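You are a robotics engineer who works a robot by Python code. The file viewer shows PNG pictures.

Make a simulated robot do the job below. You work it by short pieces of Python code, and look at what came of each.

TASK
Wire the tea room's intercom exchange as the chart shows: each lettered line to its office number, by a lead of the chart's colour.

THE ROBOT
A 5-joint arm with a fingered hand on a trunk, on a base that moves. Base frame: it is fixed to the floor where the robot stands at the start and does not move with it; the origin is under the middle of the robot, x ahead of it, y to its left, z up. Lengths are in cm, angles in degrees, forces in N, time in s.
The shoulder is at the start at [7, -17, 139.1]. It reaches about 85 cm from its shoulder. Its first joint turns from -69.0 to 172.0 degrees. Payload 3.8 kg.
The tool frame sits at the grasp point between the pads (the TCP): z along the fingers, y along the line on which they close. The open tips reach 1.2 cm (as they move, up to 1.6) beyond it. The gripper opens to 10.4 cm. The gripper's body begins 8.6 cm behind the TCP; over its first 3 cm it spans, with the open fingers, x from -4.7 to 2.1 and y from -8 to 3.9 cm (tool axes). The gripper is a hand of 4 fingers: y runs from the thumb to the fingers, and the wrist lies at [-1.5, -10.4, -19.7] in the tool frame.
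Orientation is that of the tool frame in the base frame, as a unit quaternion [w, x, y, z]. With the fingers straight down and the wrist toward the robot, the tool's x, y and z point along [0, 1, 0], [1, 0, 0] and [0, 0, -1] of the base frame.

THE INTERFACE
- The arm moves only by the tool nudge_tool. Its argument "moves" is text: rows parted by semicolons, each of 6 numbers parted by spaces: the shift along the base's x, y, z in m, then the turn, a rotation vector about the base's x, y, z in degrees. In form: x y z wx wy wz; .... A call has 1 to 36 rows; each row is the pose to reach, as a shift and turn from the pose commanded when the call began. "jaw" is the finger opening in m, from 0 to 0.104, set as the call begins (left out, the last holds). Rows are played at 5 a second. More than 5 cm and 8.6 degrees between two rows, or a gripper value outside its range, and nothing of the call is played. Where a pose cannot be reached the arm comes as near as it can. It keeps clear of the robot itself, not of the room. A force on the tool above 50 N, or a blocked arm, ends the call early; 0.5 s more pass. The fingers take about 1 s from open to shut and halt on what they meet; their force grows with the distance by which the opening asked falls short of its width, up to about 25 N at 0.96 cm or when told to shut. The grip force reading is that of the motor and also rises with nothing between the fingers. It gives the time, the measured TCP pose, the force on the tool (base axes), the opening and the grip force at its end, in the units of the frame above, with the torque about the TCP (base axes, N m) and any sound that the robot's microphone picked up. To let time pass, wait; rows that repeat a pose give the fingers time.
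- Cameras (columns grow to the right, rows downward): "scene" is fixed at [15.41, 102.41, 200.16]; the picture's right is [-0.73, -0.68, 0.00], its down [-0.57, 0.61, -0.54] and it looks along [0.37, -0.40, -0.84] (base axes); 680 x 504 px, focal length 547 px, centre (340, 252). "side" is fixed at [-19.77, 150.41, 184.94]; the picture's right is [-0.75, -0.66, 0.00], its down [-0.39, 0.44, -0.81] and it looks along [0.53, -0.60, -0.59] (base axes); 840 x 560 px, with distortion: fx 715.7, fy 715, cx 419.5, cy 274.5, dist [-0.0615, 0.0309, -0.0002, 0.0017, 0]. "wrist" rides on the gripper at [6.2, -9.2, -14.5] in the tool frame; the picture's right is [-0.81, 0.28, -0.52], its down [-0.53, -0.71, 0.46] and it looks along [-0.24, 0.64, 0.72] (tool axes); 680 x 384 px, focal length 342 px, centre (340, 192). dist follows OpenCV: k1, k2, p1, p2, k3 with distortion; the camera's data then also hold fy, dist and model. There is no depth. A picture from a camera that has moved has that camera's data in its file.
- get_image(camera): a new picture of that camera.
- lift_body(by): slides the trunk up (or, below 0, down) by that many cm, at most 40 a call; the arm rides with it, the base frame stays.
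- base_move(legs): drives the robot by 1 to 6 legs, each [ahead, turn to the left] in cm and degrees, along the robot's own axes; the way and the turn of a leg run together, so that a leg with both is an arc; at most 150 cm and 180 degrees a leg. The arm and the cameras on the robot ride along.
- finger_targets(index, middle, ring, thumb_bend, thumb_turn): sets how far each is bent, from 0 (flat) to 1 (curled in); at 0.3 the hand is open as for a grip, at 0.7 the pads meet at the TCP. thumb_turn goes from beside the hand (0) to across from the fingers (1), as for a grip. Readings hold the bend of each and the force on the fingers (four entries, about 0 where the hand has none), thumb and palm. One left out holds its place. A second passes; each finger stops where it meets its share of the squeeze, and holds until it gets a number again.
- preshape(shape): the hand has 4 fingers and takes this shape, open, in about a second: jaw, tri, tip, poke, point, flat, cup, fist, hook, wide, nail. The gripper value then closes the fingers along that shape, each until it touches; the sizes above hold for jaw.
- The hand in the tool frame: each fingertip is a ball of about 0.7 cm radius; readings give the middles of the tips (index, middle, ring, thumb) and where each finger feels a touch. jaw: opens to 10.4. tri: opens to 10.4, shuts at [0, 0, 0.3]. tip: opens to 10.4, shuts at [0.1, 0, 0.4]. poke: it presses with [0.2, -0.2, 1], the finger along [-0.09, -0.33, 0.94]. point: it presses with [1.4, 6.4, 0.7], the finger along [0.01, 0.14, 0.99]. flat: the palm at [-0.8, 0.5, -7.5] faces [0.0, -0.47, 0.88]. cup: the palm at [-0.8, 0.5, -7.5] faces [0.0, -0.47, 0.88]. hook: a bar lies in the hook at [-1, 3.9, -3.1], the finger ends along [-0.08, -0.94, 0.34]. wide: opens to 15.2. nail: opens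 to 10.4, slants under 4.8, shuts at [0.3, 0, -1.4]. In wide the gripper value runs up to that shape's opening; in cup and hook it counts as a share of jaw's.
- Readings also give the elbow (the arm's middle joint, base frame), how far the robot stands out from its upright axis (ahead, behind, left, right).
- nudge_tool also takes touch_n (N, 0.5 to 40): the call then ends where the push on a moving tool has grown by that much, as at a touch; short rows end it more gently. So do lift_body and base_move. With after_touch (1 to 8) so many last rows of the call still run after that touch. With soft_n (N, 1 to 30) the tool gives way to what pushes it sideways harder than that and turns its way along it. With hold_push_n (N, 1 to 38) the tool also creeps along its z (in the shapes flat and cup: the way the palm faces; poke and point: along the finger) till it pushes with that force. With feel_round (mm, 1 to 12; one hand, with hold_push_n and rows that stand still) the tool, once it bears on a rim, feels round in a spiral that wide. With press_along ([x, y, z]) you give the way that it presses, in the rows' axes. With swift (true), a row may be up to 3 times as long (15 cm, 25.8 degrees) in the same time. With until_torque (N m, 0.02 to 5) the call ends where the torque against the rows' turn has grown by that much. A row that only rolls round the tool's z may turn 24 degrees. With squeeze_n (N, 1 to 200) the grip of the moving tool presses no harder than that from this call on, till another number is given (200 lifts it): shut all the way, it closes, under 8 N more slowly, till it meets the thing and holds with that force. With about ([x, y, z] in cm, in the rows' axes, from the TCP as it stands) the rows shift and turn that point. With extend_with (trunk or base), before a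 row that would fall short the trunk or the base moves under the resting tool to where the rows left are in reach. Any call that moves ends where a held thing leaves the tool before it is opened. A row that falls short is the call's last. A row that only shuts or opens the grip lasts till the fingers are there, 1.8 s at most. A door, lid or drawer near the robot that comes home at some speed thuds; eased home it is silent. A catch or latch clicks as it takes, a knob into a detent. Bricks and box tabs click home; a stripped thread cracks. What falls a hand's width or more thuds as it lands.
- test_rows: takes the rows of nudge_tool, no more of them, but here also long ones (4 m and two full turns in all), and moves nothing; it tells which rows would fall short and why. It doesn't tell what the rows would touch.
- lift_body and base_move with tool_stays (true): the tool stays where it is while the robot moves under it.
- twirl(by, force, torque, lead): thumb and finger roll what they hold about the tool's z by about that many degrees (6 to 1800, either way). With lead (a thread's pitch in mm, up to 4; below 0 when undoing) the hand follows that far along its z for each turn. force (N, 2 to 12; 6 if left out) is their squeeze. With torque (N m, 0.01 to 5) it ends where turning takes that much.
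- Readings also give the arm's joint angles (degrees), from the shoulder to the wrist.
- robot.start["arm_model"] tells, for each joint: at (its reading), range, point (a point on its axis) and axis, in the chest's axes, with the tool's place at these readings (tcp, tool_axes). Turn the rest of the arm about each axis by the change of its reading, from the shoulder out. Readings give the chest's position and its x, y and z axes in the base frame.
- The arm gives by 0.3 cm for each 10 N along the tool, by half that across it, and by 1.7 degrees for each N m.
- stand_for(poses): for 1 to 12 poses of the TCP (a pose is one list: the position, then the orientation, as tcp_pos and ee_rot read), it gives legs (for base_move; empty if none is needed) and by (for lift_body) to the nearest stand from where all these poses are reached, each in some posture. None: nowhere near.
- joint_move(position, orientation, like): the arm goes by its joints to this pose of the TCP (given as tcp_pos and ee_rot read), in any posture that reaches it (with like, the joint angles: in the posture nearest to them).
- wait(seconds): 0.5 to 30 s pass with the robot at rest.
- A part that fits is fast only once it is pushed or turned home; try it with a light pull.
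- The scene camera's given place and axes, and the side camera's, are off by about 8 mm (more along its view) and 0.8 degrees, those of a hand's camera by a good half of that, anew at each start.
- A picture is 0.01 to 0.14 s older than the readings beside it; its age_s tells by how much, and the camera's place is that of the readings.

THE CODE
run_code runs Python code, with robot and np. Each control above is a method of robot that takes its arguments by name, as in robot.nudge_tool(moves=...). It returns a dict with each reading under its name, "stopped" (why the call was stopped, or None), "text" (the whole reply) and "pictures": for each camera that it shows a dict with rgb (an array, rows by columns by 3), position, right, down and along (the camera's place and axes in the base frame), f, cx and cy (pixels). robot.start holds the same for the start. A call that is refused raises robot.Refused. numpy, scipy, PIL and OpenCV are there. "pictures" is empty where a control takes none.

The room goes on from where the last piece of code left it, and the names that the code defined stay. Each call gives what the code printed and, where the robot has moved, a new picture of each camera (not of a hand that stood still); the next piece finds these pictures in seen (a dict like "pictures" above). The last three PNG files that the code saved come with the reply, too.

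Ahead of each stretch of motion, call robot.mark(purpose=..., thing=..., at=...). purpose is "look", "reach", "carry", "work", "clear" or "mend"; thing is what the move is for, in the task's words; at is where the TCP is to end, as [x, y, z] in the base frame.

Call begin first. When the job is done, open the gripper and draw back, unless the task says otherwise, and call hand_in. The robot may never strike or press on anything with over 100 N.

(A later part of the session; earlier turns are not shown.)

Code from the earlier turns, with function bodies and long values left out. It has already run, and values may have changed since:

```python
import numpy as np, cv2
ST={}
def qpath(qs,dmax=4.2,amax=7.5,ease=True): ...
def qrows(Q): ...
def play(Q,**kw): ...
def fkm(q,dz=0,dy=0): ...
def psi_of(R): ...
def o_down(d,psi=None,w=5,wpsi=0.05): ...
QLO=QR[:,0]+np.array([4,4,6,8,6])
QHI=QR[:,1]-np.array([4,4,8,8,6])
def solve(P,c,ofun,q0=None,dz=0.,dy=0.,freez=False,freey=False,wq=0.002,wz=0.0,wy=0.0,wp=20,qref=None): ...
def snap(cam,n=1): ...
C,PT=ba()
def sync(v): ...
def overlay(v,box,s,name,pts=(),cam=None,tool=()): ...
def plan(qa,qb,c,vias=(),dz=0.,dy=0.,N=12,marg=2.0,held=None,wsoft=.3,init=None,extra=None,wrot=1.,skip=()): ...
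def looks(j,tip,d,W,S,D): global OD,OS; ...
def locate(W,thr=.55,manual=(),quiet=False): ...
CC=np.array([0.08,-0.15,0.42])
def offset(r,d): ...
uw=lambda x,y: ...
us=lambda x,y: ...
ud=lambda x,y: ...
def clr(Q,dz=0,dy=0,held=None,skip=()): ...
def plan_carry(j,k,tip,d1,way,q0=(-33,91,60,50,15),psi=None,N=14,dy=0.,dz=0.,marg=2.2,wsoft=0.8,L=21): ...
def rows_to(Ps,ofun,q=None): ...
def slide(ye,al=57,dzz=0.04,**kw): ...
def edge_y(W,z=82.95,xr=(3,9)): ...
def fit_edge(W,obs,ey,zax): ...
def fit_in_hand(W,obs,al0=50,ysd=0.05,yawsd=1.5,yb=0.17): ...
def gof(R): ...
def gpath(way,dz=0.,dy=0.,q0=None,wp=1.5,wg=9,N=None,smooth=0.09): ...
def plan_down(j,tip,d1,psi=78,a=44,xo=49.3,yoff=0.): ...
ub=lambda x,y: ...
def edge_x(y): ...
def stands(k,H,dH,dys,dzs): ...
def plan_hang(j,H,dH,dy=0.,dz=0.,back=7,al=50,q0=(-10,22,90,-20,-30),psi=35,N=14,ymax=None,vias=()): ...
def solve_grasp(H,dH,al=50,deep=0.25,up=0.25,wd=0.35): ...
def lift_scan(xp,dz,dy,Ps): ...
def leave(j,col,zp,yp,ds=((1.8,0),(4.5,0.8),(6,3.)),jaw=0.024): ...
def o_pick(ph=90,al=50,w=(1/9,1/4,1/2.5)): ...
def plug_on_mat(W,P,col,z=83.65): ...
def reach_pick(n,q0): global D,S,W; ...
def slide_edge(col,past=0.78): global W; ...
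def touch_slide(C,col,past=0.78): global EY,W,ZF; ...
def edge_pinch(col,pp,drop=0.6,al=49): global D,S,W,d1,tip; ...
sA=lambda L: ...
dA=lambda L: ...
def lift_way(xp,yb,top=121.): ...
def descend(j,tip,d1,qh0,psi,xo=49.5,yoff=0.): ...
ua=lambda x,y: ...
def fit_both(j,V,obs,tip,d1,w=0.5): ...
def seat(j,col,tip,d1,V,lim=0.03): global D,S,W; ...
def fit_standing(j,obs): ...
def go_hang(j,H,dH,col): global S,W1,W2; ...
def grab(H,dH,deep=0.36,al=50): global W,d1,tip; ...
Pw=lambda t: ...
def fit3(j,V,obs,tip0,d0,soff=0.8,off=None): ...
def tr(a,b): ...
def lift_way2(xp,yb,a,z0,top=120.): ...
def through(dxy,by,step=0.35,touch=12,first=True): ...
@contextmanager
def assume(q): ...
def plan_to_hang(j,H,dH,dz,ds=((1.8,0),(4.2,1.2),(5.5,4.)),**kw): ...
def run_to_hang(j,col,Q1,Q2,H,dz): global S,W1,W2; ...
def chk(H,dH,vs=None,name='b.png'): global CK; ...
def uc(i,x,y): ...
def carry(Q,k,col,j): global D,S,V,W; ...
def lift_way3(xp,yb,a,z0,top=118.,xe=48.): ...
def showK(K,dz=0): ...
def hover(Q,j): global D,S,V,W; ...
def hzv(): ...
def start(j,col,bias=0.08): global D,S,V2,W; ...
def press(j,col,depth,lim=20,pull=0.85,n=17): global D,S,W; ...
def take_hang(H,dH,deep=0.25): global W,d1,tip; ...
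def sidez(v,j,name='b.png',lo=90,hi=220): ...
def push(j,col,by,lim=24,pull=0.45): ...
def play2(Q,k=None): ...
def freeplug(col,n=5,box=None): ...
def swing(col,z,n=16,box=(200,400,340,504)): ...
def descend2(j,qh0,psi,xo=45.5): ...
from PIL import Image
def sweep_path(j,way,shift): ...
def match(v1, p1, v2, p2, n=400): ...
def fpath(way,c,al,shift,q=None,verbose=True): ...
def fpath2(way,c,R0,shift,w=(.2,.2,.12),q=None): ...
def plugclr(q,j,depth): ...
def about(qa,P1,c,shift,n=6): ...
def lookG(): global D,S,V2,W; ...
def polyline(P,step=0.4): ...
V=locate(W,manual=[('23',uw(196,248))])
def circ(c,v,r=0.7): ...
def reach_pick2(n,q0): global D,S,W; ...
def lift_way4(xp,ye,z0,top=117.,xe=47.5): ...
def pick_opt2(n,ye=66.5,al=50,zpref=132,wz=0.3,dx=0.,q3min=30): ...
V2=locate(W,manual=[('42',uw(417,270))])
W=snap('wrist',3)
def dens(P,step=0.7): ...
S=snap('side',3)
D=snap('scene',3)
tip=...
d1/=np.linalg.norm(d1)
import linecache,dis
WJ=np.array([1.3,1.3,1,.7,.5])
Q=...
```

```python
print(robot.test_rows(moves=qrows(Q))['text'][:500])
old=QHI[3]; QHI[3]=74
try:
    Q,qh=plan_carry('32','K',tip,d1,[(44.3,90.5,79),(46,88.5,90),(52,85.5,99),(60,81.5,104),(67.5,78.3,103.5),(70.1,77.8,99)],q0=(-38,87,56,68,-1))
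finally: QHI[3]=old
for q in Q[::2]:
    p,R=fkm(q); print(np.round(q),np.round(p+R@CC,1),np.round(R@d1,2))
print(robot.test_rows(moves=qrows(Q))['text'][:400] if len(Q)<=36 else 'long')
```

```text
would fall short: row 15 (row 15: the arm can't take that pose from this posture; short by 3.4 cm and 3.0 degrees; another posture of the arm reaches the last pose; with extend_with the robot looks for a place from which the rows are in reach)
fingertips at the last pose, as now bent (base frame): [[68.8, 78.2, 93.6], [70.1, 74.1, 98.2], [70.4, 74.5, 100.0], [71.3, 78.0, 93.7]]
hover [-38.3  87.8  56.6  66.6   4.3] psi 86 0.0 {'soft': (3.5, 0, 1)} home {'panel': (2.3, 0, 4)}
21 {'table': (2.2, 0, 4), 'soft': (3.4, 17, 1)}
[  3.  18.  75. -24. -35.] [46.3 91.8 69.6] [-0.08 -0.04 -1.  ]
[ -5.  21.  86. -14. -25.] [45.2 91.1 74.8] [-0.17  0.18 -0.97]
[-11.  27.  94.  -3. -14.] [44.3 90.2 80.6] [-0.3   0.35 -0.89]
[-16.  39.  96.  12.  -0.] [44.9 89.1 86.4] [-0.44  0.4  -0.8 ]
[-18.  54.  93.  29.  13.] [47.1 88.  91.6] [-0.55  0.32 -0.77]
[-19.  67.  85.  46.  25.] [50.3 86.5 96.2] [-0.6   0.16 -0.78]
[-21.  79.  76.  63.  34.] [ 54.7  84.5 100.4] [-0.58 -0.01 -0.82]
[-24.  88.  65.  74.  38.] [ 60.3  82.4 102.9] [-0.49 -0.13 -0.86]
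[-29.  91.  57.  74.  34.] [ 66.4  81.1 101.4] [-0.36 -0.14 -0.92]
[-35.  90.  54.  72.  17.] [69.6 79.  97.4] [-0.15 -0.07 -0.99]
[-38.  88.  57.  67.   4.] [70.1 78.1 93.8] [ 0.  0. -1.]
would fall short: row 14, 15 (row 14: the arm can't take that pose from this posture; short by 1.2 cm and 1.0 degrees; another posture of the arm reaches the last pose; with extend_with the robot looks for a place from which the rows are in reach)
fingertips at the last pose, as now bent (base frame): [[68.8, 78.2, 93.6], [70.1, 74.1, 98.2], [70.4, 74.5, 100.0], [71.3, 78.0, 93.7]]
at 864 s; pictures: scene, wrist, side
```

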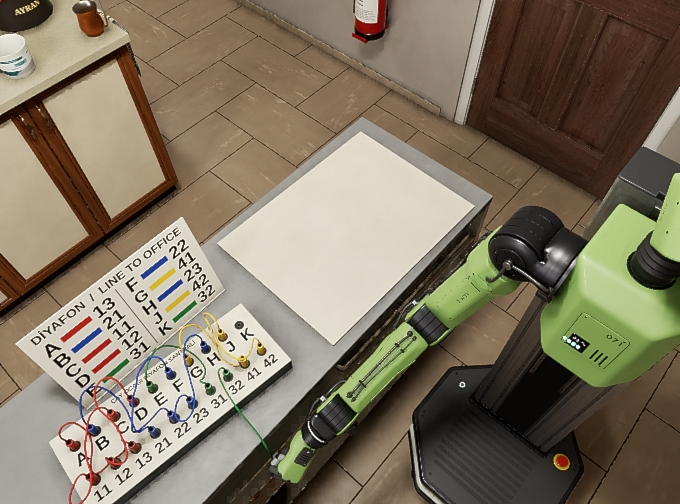

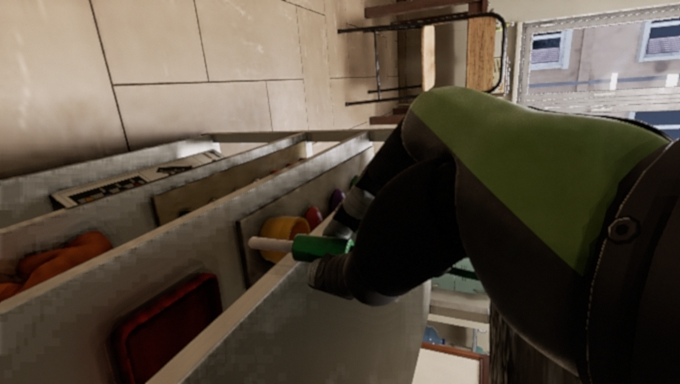

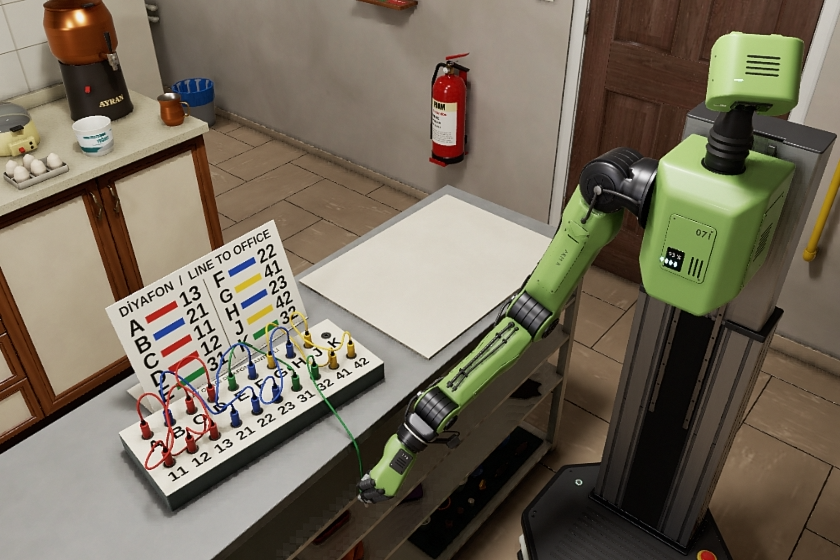

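```python
from scipy.spatial.transform import Rotation as Rot_
def jac(q):
    p,R=fkm(q);J=[]
    for i in range(5):
        e=np.zeros(5);e[i]=0.1;p2,R2=fkm(q+e)
        J.append(np.r_[(p2-p)/np.radians(0.1)/30,Rot_.from_matrix(R2@R.T).as_rotvec()/np.radians(0.1)])
    return np.array(J).T
print([round(np.linalg.svd(jac(q))[1][-1],3) for q in Q])
cands={}
for name,way in dict(
  a=[(44.3,90.5,79),(46,88.5,90),(52,85.5,98),(60,80.5,102),(67.5,77.5,102),(70.1,77.8,98)],
  b=[(44.3,90.5,79),(46,88,90),(52,83.5,98),(60,78.5,102),(67.5,76.5,102),(70.1,77.5,98)],
  c=[(44.3,90.5,79),(46,89.5,90),(52,87.5,99),(60,84,103),(67.5,80,103),(70.1,78,98.5)]).items():
    Qc,qh=plan_carry('32','K',tip,d1,way,q0=(-38,87,56,68,-1))
    tx=robot.test_rows(moves=qrows(Qc))['text']; print(name,tx[:140]); cands[name]=Qc
    print(np.round(Qc[11:18]).tolist())
```

```text
[np.float64(0.411), np.float64(0.417), np.float64(0.416), np.float64(0.411), np.float64(0.405), np.float64(0.401), np.float64(0.403), np.float64(0.411), np.float64(0.426), np.float64(0.447), np.float64(0.473), np.float64(0.502), np.float64(0.531), np.float64(0.556), np.float64(0.575), np.float64(0.578), np.float64(0.578), np.float64(0.575), np.float64(0.568), np.float64(0.555), np.float64(0.546)]
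hover [-38.3  87.8  56.6  66.6   4.3] psi 86 0.0 {'soft': (3.5, 0, 1)} home {'panel': (2.3, 0, 4)}
20 {'table': (2.3, 5, 18), 'mat': (3.9, 5, 18), 'soft': (3.5, 17, 1)}
a would fall short: row 15 (row 15: the arm can't take that pose from this posture; short by 3.5 cm and 3.0 degrees; another posture of the ar
[[-21.0, 72.0, 80.0, 57.0, 14.0], [-22.0, 77.0, 74.0, 66.0, 16.0], [-23.0, 81.0, 68.0, 74.0, 17.0], [-24.0, 84.0, 62.0, 81.0, 17.0], [-26.0, 86.0, 57.0, 84.0, 15.0], [-29.0, 88.0, 53.0, 84.0, 13.0], [-33.0, 88.0, 52.0, 79.0, 9.0]]
hover [-38.3  87.8  56.6  66.6   4.3] psi 86 0.0 {'soft': (3.5, 0, 1)} home {'panel': (2.3, 0, 4)}
21 {'table': (2.2, 5, 18), 'mat': (3.5, 6, 18), 'soft': (3.5, 18, 1)}
b would fall short: row 15 (row 15: the arm can't take that pose from this posture; short by 3.5 cm and 4.0 degrees; another posture of the ar
[[-24.0, 73.0, 84.0, 54.0, 10.0], [-24.0, 77.0, 79.0, 63.0, 12.0], [-25.0, 81.0, 73.0, 72.0, 13.0], [-26.0, 84.0, 67.0, 80.0, 14.0], [-28.0, 86.0, 61.0, 85.0, 14.0], [-30.0, 88.0, 55.0, 88.0, 13.0], [-32.0, 89.0, 51.0, 87.0, 11.0]]
hover [-38.3  87.8  56.6  66.6   4.3] psi 86 0.0 {'soft': (3.5, 0, 1)} home {'panel': (2.3, 0, 4)}
20 {'table': (2.2, 5, 18), 'soft': (3.5, 17, 1)}
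c would fall short: row 14, 15 (row 14: the arm can't take that pose from this posture; short by 1.2 cm and 1.0 degrees; another posture of th
[[-18.0, 73.0, 79.0, 55.0, 15.0], [-19.0, 78.0, 74.0, 63.0, 17.0], [-20.0, 81.0, 68.0, 70.0, 17.0], [-22.0, 84.0, 62.0, 75.0, 17.0], [-25.0, 87.0, 57.0, 79.0, 16.0], [-28.0, 88.0, 53.0, 79.0, 13.0], [-33.0, 88.0, 53.0, 76.0, 10.0]]
at 864 s; pictures: scene, wrist, side
```

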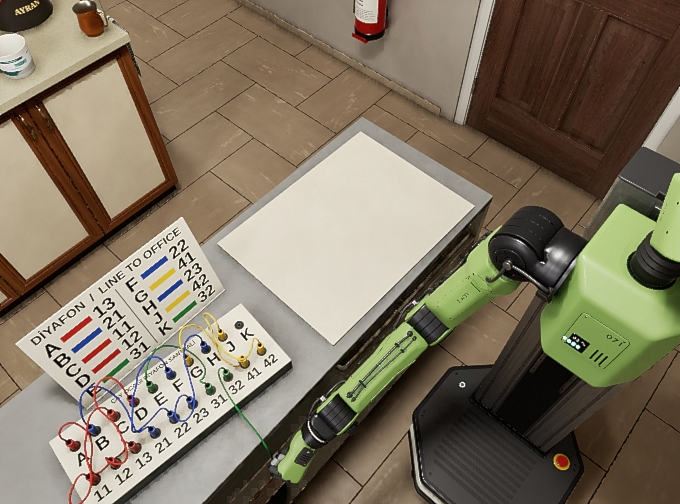

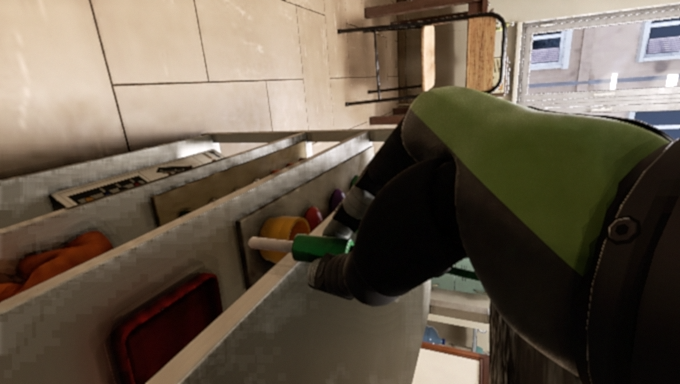

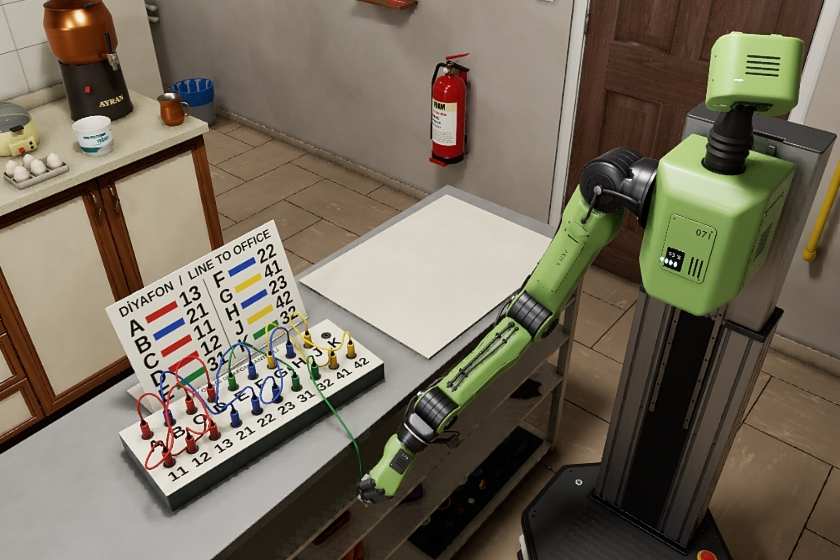

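```python
Qa=cands['c']
Qf=qpath([ST['q']]+list(Qa),dmax=2.2); print(len(Qf))
print(robot.test_rows(moves=qrows(Qf[:36]))['text'][:200])
for i in range(11,18): print(i+1,np.round(Qa[i]),robot.test_rows(moves=qrows(list(Qa[:i+1])))['text'][:150].split('\n')[0])
rows=qrows(Qa).split(';')
for i in range(10,18): print(rows[i], round(np.linalg.norm([float(x) for x in rows[i].split()][3:]),1))
```

```text
29
every row is in reach
fingertips at the last pose, as now bent (base frame): [[68.8, 78.2, 93.6], [70.1, 74.1, 98.2], [70.4, 74.5, 100.0], [71.3, 78.0, 93.7]]
12 [-18.  73.  79.  55.  15.] every row is in reach
13 [-19.  78.  74.  63.  17.] every row is in reach
14 [-20.  81.  68.  70.  17.] would fall short: row 14 (row 14: the arm can't take that pose from this posture; short by 1.2 cm and 1.0 degrees; no clear posture reaches the last p
15 [-22.  84.  62.  75.  17.] would fall short: row 14, 15 (row 14: the arm can't take that pose from this posture; short by 1.2 cm and 1.0 degrees; the last pose is in reach with 
16 [-25.  87.  57.  79.  16.] would fall short: row 14, 15 (row 14: the arm can't take that pose from this posture; short by 1.2 cm and 1.0 degrees; no clear posture reaches the la
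17 [-28.  88.  53.  79.  13.] would fall short: row 14, 15 (row 14: the arm can't take that pose from this posture; short by 1.2 cm and 1.0 degrees; the last pose is in reach with 
18 [-33.  88.  53.  76.  10.] would fall short: row 14, 15 (row 14: the arm can't take that pose from this posture; short by 1.2 cm and 1.0 degrees; no clear posture reaches the la
 0.05223 -0.04490 0.29074 35.635 16.136 47.863 61.8
 0.07549 -0.05419 0.31038 33.387 16.311 52.746 64.5
 0.10177 -0.06589 0.32597 30.569 15.972 56.347 66.1
 0.12959 -0.07875 0.33742 27.626 14.711 58.792 66.6
 0.15841 -0.09314 0.34303 24.303 13.196 59.877 66.0
 0.18723 -0.10787 0.34023 20.720 10.764 59.786 64.2
 0.21289 -0.12196 0.32690 16.807 7.704 58.796 61.6
 0.22638 -0.13267 0.29946 12.812 4.624 57.605 59.2
at 864 s; pictures: scene, wrist, side
```

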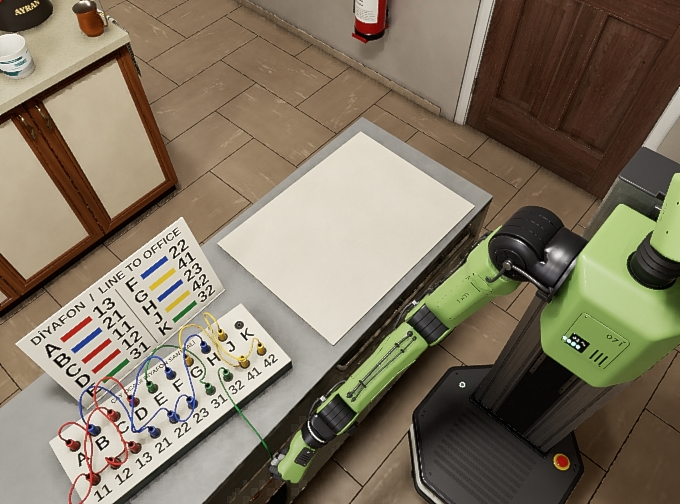

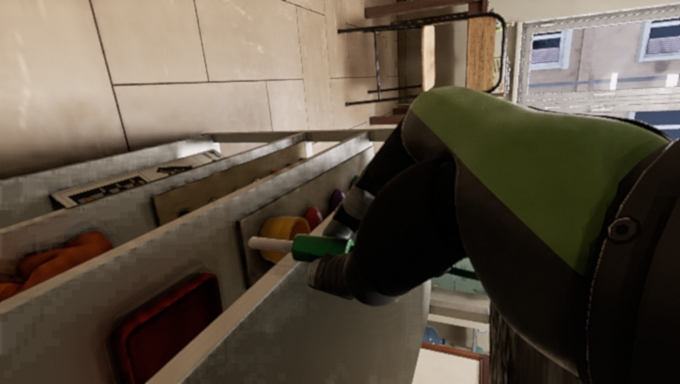

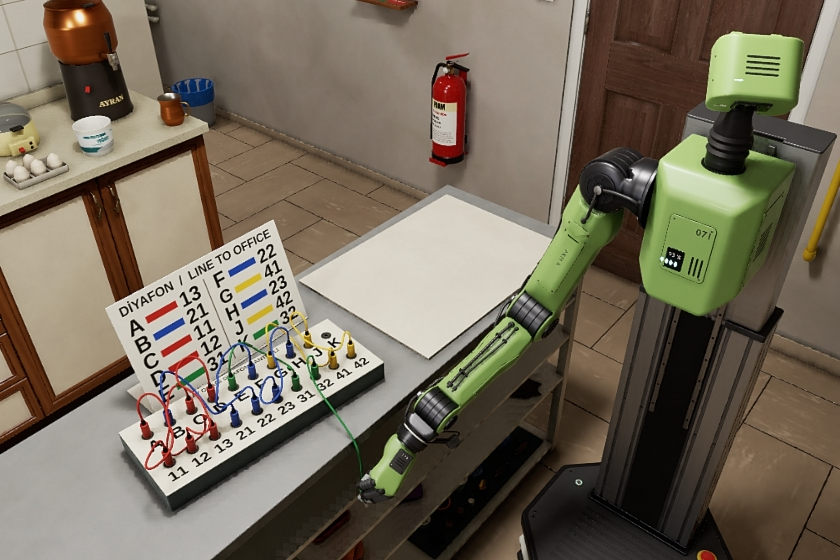

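```python
Q=Qf
for dm in (2.8,2.6,2.4):
    Qt=qpath([ST['q']]+list(Qa),dmax=dm)
    if robot.test_rows(moves=qrows(Qt))['text'].startswith('every row'): Q=Qt; break
print(len(Q),clr(Q[3:],held=tip))
carry(Q,'K','green','32')
```

```text
24 {'table': (2.1, 5, 18), 'soft': (3.5, 20, 1)}
t869.7 p[69.98 77.76 93.84] q[-38.3  87.3  56.8  66.5   3.8] b[10.95 36.66 91.  ] z124.91 F[-0.4 -0.2 -0.3] w0.36 g5.4 
   > touch: [[0.08, 0.58, 0.46], -, -, [0.0, -0.92, 0.31]]
   > joints allow a turn about the tool's z of: [0.0, 0.0]
offset -0.14013991024206046
K 0.65 [ 0.17 -0.28]; 
shift [-0.1   0.14  0.1   0.02  0.01  0.  ] res [0.2 0. ]
at 870 s; pictures: scene, wrist, side, a.png
```

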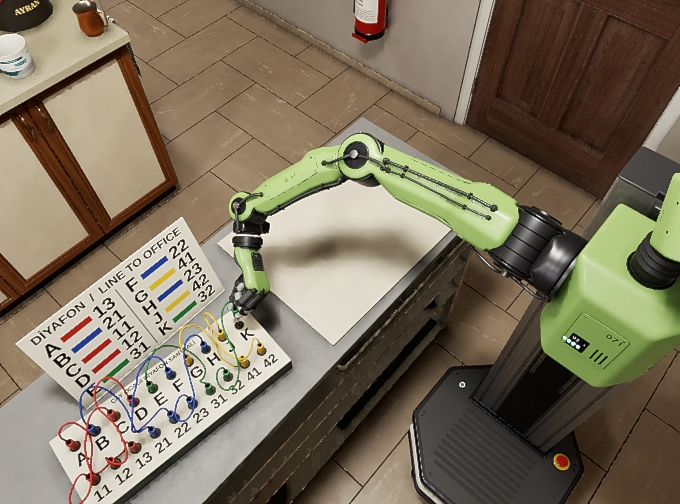

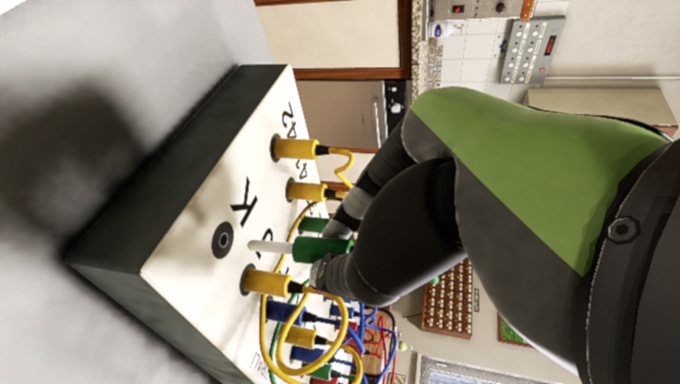

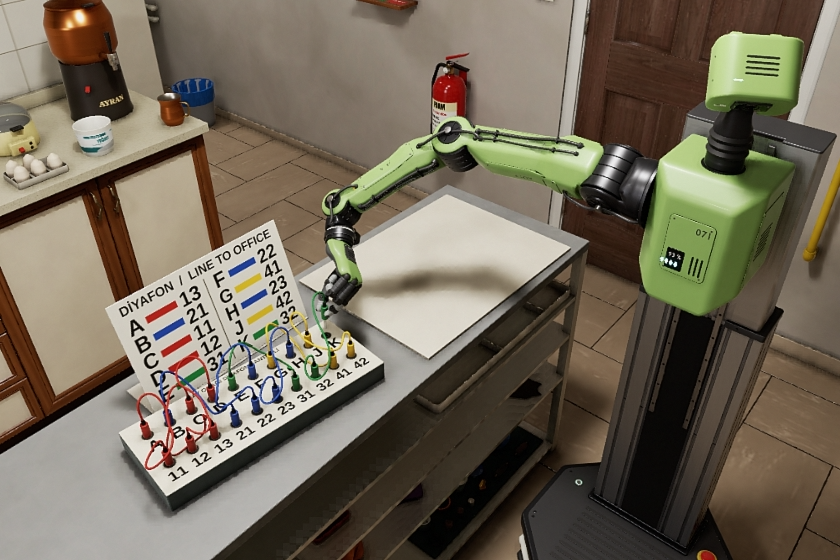

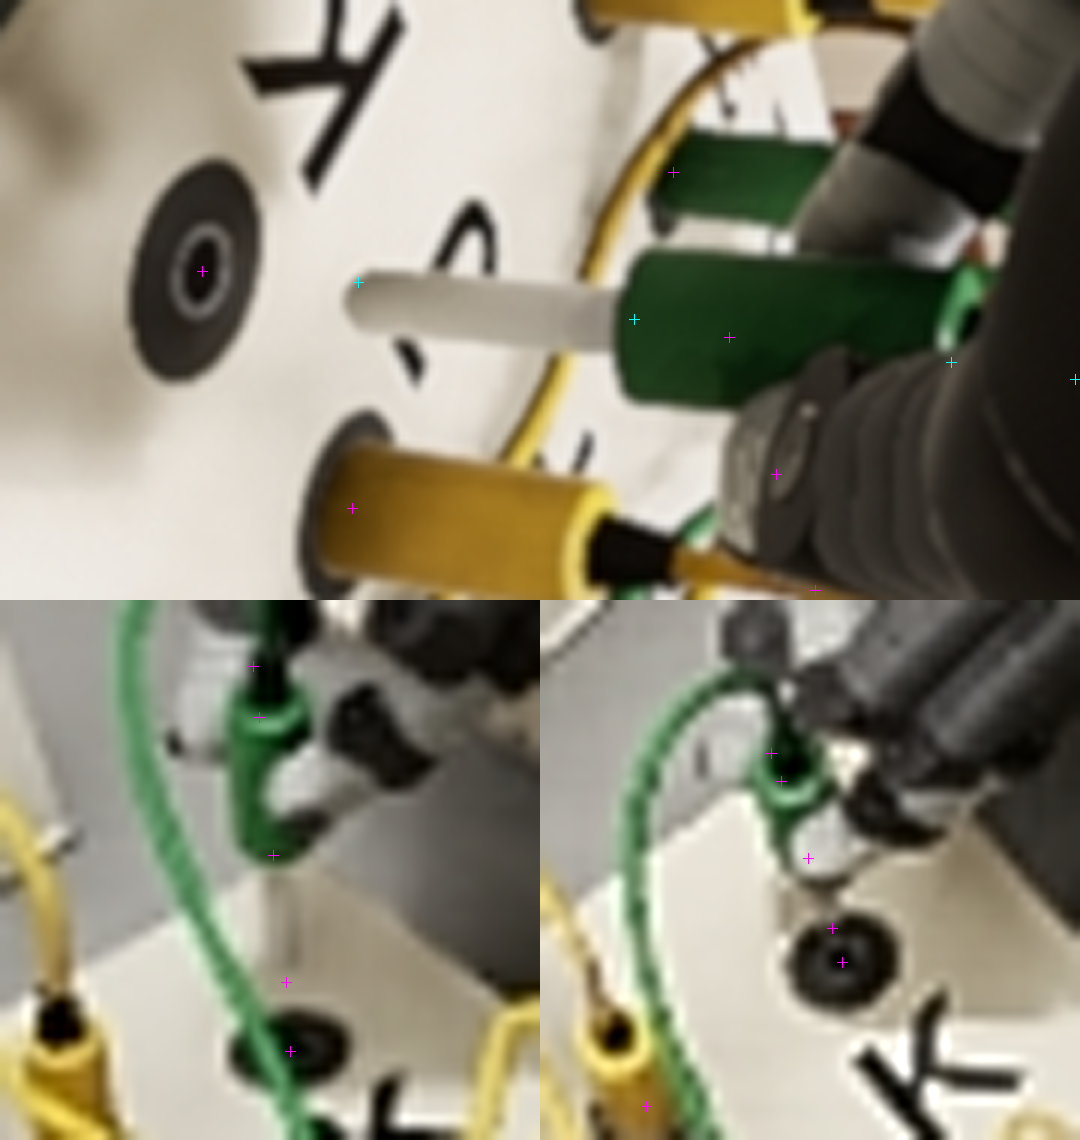

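```python
obs=[(V,0.3,uw(377,300),0.5),(V,None,uw(595,321),0.4),(V,2.85,uw(645,324),0.8),(V,5.85,uw(963,350),1.5),
     (S,None,us(280,910),0.6),(S,0.3,us(284,953),1.2),(S,5.85,us(268,704),0.5),(D,5.85,ud(793,770),0.6)]
t3,d3=fit3('K',V,obs,tip,d1); t2,d2=fit_both('K',V,obs,tip,d1)
print(t3,d3,t2,d2,tip,d1)
```

```text
alpha 49.9 yaw -5.4 pinch s=4.59 perp 0.34 side off [ 0.05 -0.03] res [ 0.6  0.3 -0.3 -1.2  0.   0.4  0.4  0.3  0.  -0.5 -0.3  0.3 -0.8  0.3  0.1  1.7 -0.6  0.1 -0. ]
world d [ 0.05 -0.01 -1.  ] tip rel jack [ 0.21 -0.28  1.8 ]
tip [ 3.73 -0.67  3.13] d [ 0.76 -0.1   0.64] alpha 50.1 yaw -6.0 len 4.20 off [ 0.11 -0.07 -0.14] res [ 0.6  0.5 -0.7 -1.  -0.2  0.5  0.   0.1 -0.  -0.5 -0.2  0.6 -0.7  0.6 -1.1  0.7  0.3  0.1 -0.3]
alpha 50.2 yaw -4.9 along 0.37 offset -0.08 y -0.03 ct [ 0.02 -0.06  0.45] res [ 1.3 -0.4 -0.2 -1.7  0.1 -0.5  0.8 -0.6 -3.3]
[ 0.07 -0.02 -1.  ] [ 0.22 -0.28  1.8 ]
[ 0.05 -0.02 -1.  ] [ 0.06 -0.04  1.67]
[ 3.73 -0.66  3.13] [ 0.76 -0.09  0.64] [ 3.71 -0.58  3.26] [ 0.76 -0.09  0.64] [ 3.7  -0.31  3.45] [ 0.75 -0.03  0.66]
at 870 s; pictures: none, as the robot has not moved
```

```python
tip=0.6*t3+0.4*t2; d1=d3+d2; d1/=np.linalg.norm(d1)
try:
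    start('K','green',bias=0.03)
except Exception as e:
    print('after entering:',e); looks('K',tip,d1,W,S,D)
```

```text
enter [-35.5  81.8  59.3  59.3   6. ] 0.001 psi 81
t871.5 p[69.86 78.23 91.92] q[-35.5  82.8  58.8  60.7   6.2] b[10.95 36.66 91.  ] z124.91 F[-1.5  0.3  0.1] w0.36 g5.9 STOP: stopped in row 5: the force on the tool changed by as much as was asked; the commanded pose now lies on the row's line, as far along as the tool got
   > touch: [[0.1, 0.58, 0.52], -, -, [-0.04, -0.93, 0.33]]
   > joints allow a turn about the tool's z of: [0.0, -20.0]
   > stopped in row 5: the force on the tool changed by as much as was asked; the commanded pose now lies on the row's line, as far along as the tool got
tip rel. jack [-0.18  0.3  -0.06] offset -0.05
{'panel': (1.9, 0, 4), 'soft': (3.8, 0, 0)}
K 0.56 [ 0.03 -0.06]; 
shift [-0.02  0.02  0.02  0.    0.    0.  ] res [ 0. -0.]
at 872 s; pictures: scene, wrist, side, a.png
```

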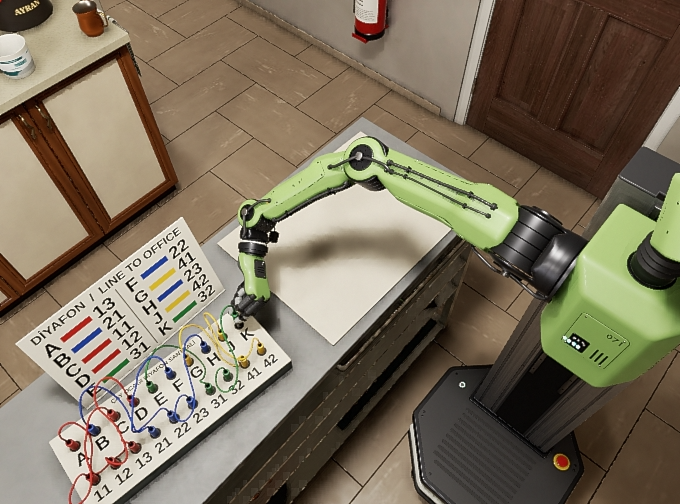

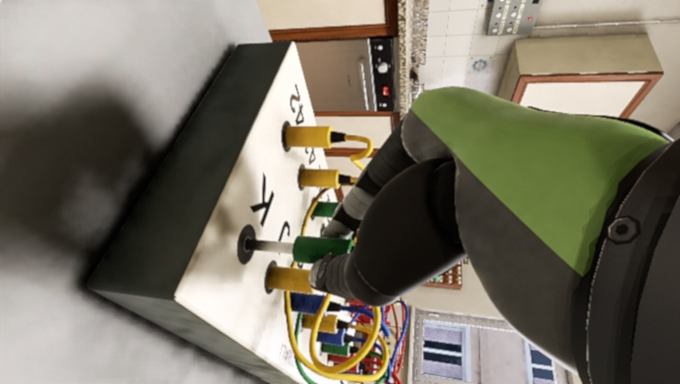

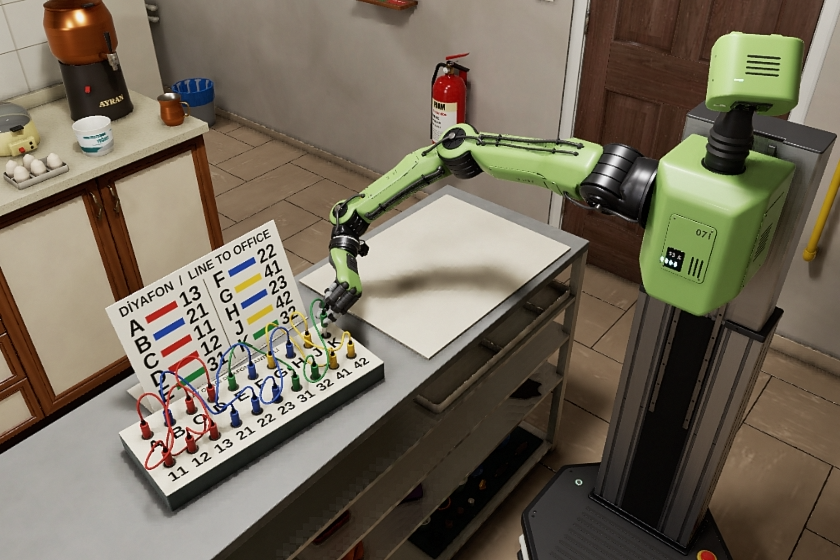

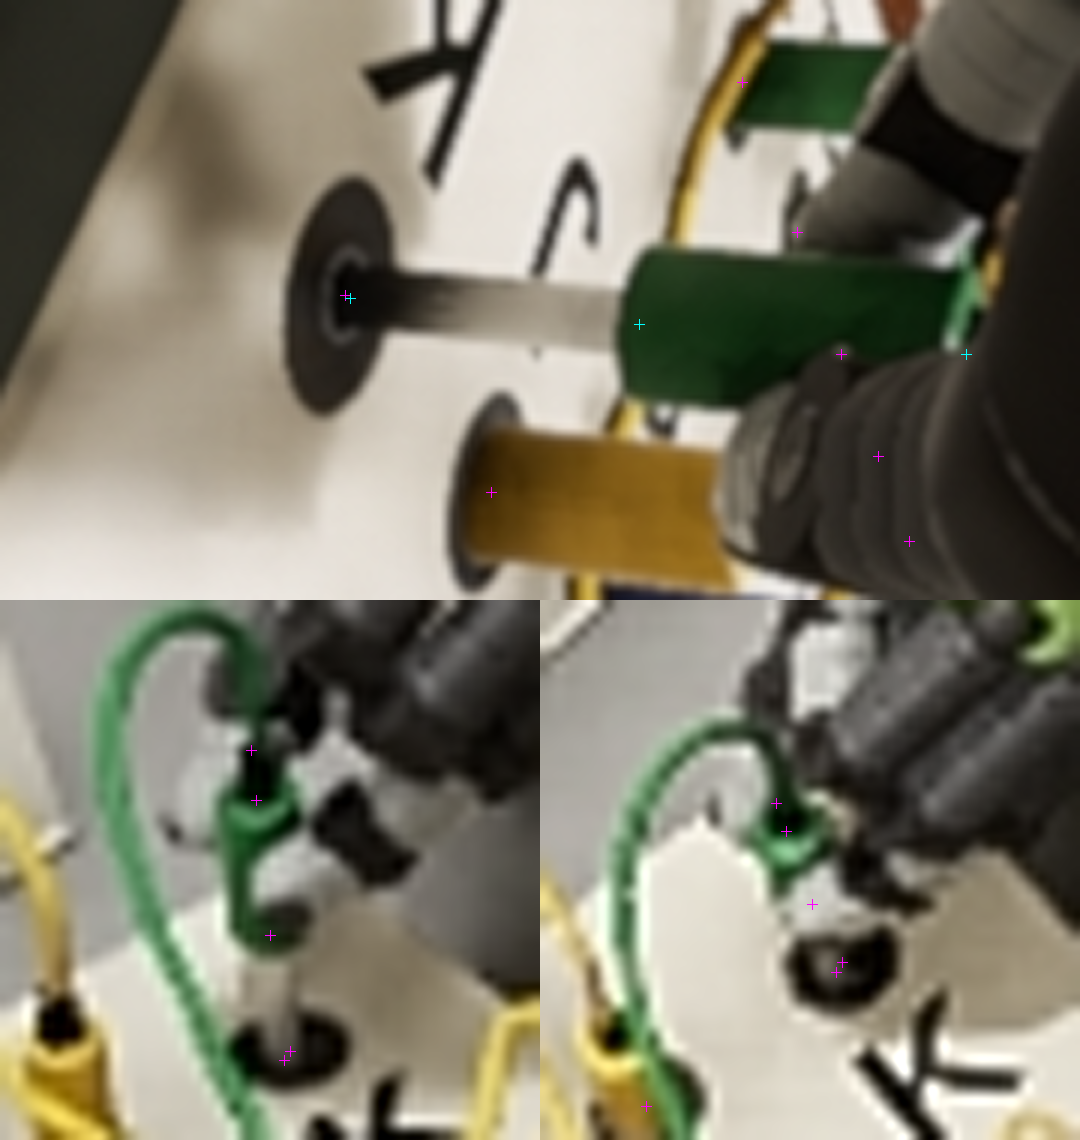

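```python
obs=[(V2,None,uw(420,304),0.5),(V2,None,uw(595,321),0.4),(V2,2.85,uw(648,324),0.8),(V2,5.85,uw(968,350),1.5),
     (S,None,us(278,1000),0.6),(S,2.85,us(270,927),1.2),(S,5.85,us(258,800),0.5),(D,5.85,ud(789,830),0.6)]
t3,d3=fit3('K',V2,obs,tip,d1); t2,d2=fit_both('K',V2,obs,tip,d1)
print(t3,d3,t2,d2,tip,d1)
print('model tip',fkm(ST['q'])[0]+fkm(ST['q'])[1]@tip-PT['K'],'meas',ST['p']+ST['R']@tip-PT['K'])
a=overlay(S,(312,318,342,348),20,None,pts=[PT['K']]);b=overlay(D,(224,306,254,336),20,None,pts=[PT['K']])
Image.fromarray((255*(np.hstack([a,b])/255.)**0.6).astype('uint8')).save('b.png')
```

```text
alpha 48.8 yaw -4.5 pinch s=4.56 perp 0.26 side off [0.2  0.07] res [ 0.1 -0.2 -0.3  0.2  0.3  0.6 -0.2  0.   0.6  0.  -0.3 -0.4 -0.1  0.7  1.3 -0.1  0.2  0.1]
world d [-0.01  0.03 -1.  ] tip rel jack [-0.1   0.33 -0.  ]
tip [ 3.66 -0.61  3.17] d [ 0.76 -0.09  0.65] alpha 49.5 yaw -5.4 len 4.29 off [ 0.    0.01 -0.  ] res [ 0.3 -0.4 -0.4  0.1  0.5  0.2 -0.2 -0.   0.4 -0.2 -0.5 -0.3 -0.1  0.2  0.  -0.  -0.1 -0. ]
alpha 43.5 yaw -1.2 along 0.33 offset -0.09 y -0.01 ct [ 0.02 -0.06  0.45] res [ 0.1 -0.4  0.6  0.3 -1.1  0.3 -0.2 -0.8]
[ 0.    0.01 -1.  ] [-0.05  0.23  0.01]
[-0.05  0.13 -0.99] [-0.35  1.   -0.07]
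[ 3.61 -0.54  3.25] [ 0.75 -0.08  0.66] [ 3.48 -0.39  3.47] [ 0.72 -0.06  0.69] [ 3.72 -0.63  3.18] [ 0.76 -0.09  0.64]
model tip [-0.08  0.2  -0.15] meas [-0.08  0.2  -0.15]
at 872 s; pictures: b.png
```

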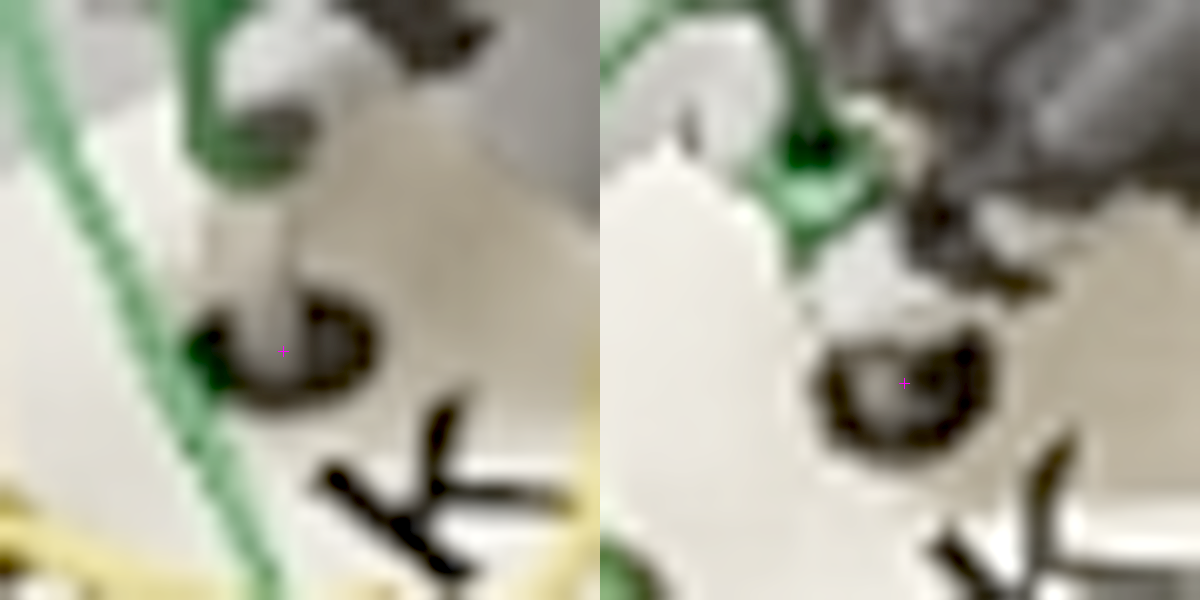

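```python
tip=np.array([3.65,-0.58,3.2]); d1=np.array([0.755,-0.085,0.65]); d1/=np.linalg.norm(d1)
sh=V2['shift'][:3]
print('now',ST['p']+ST['R']@tip+sh-PT['K'],ST['R']@d1)
q1,_,_,c=solve(PT['K']-sh+[0,0.02,0.12],tip,o_down(d1,psi_of(ST['R']),2,0.01),q0=ST['q'])
print(np.round(q1,1),c,qrows([q1]))
r=play([q1,q1])
W=snap('wrist',4);S=snap('side',6);D=snap('scene',6)
try: V2=locate(W)
except Exception as e: print(e); V2=W
looks('K',tip,d1,V2,S,D)
print('now',V2['tp']+V2['tR']@tip-PT['K'],ST['R']@d1)
a=overlay(S,(312,318,342,348),20,None,pts=[PT['K']]);b=overlay(D,(224,306,254,336),20,None,pts=[PT['K']])
Image.fromarray((255*(np.hstack([a,b])/255.)**0.6).astype('uint8')).save('b.png')
```

```text
now [-0.13  0.29 -0.09] [-0.01  0.02 -1.  ]
[-36.3  83.7  58.4  61.5   6.5] 1.362612524507428e-05 0.00103 -0.00196 0.00206 -0.873 -0.303 0.771
t872.3 p[70.04 78.01 92.24] q[-36.2  83.9  58.1  62.    6.9] b[10.95 36.67 91.  ] z124.73 F[-0.6  0.7 -0.3] w0.36 g5.5 
   > touch: [[0.15, 0.59, 0.45], -, -, [0.08, -0.93, 0.3]]
   > joints allow a turn about the tool's z of: [0.0, -20.0]
K 0.56 [ 0.04 -0.2 ]; 
shift [ 0.    0.09  0.06  0.01 -0.    0.  ] res [0.1 0. ]
now [ 0.13 -0.01  0.21] [-0. -0. -1.]
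at 872 s; pictures: scene, wrist, side, a.png, b.png
```

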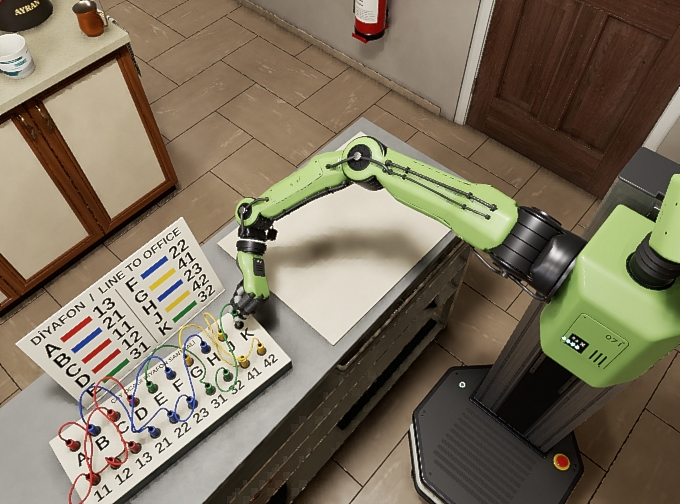

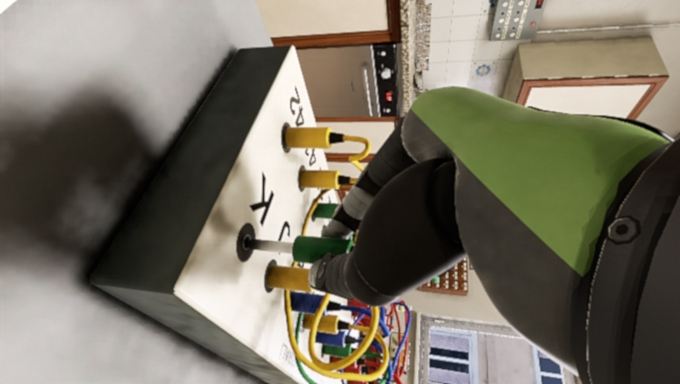

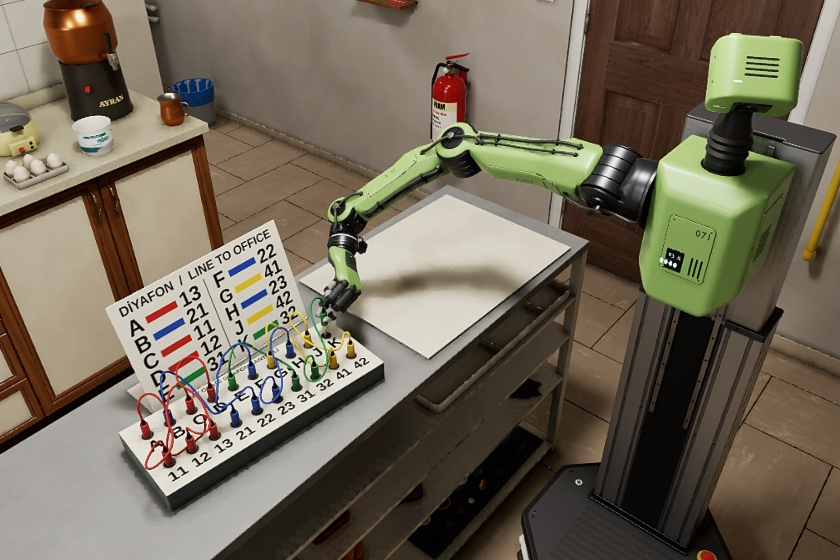

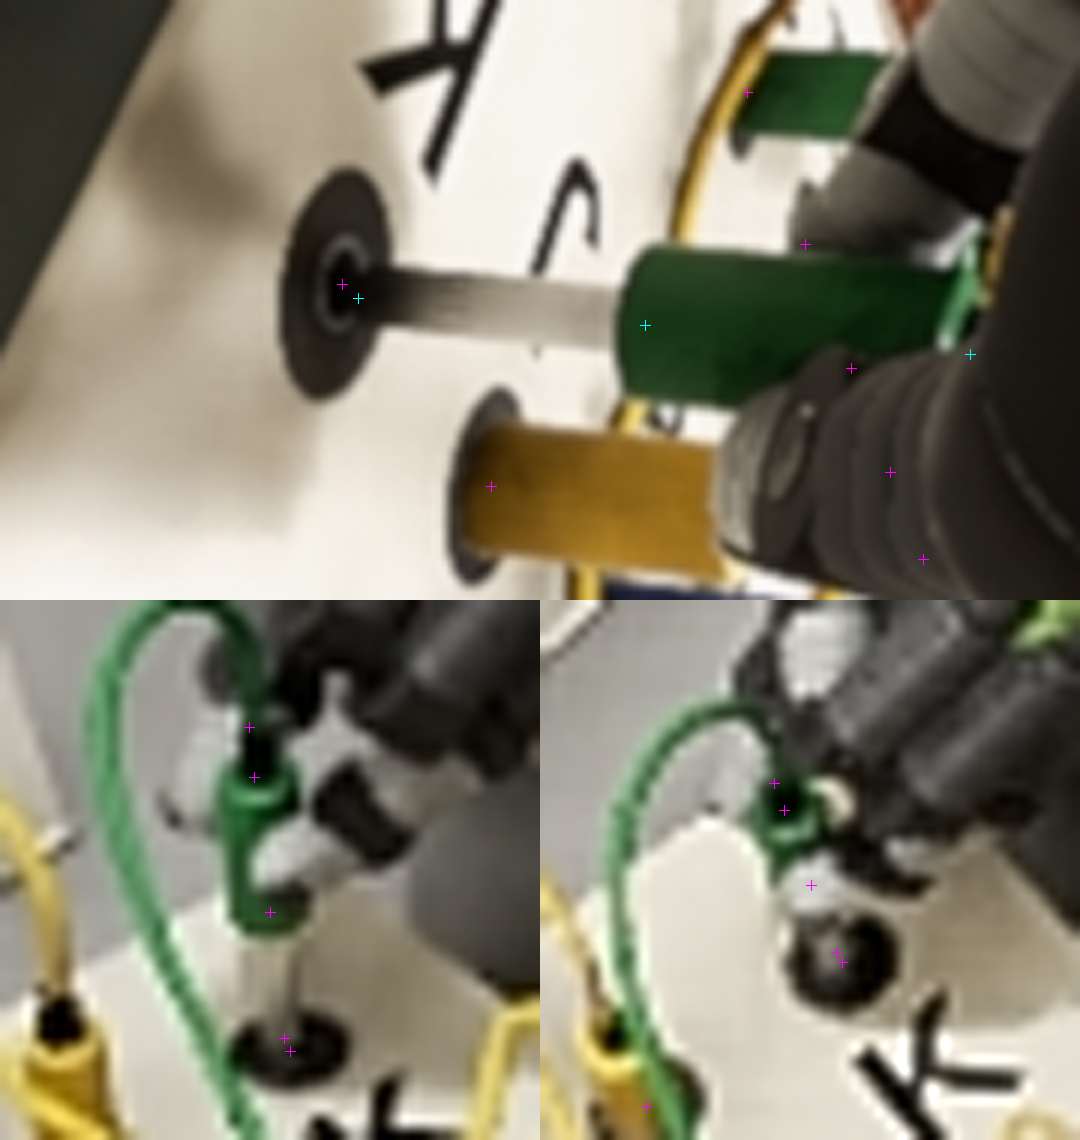

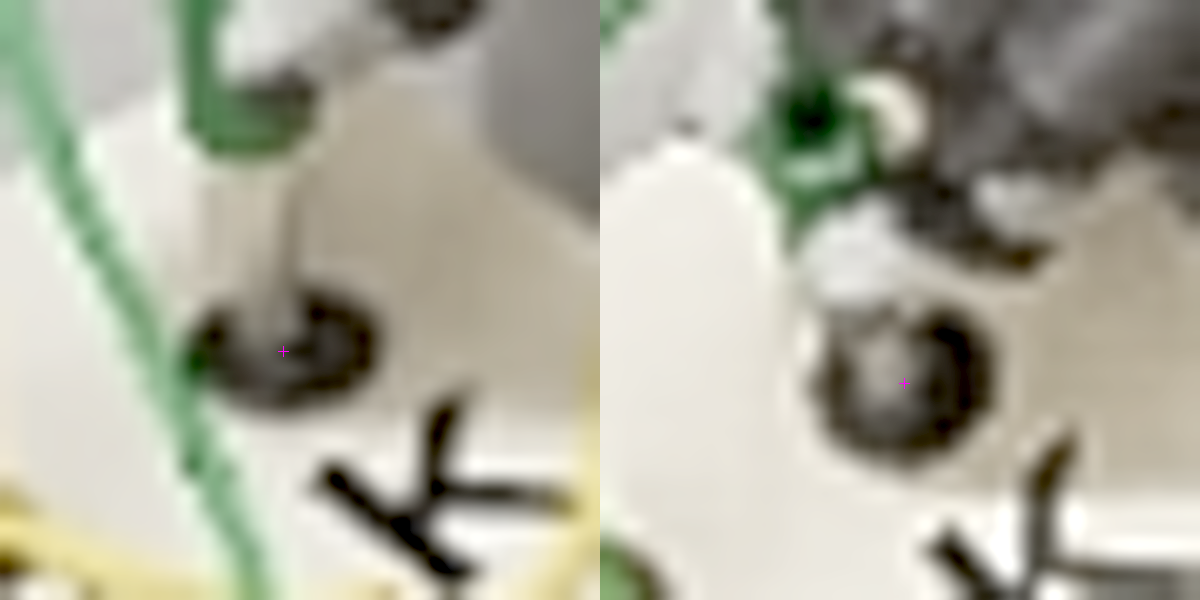

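```python
sync(W)
sh=V2['shift'][:3]; ps=psi_of(ST['R']); qs=[ST['q']]
for h in (0.0,-0.75):
    q,_,_,c=solve(PT['K']-sh+[0.03,-0.05,h],tip,o_down(d1,ps,2,0.01),q0=qs[-1]); qs.append(q)
print(qrows(qs[1:]))
r=play(qpath(qs,dmax=0.5,amax=3,ease=False),touch_n=3)
print('tip rel',ST['p']+ST['R']@tip+sh-PT['K'],'offset',offset(r,d1))
W=snap('wrist',4);S=snap('side',6);D=snap('scene',4)
looks('K',tip,d1,W,S,D)
```

```text
-0.00121 -0.00041 -0.00213 0.040 -0.203 0.085; -0.00121 -0.00036 -0.00963 0.035 -0.208 -1.455
t873.7 p[69.98 77.9  91.27] q[-36.5  82.8  59.6  59.    6. ] b[10.95 36.66 91.  ] z124.97 F[ 0.4 -0.5 -0.5] w0.21 g5.0 
   > touch: [[0.08, 0.68, 0.49], -, -, [0.08, -0.81, 0.33]]
   > joints allow a turn about the tool's z of: [0.0, 0.0]
tip rel [ 0.08 -0.06 -0.7 ] offset -0.3369617568974935
at 874 s; pictures: scene, wrist, side, a.png
```

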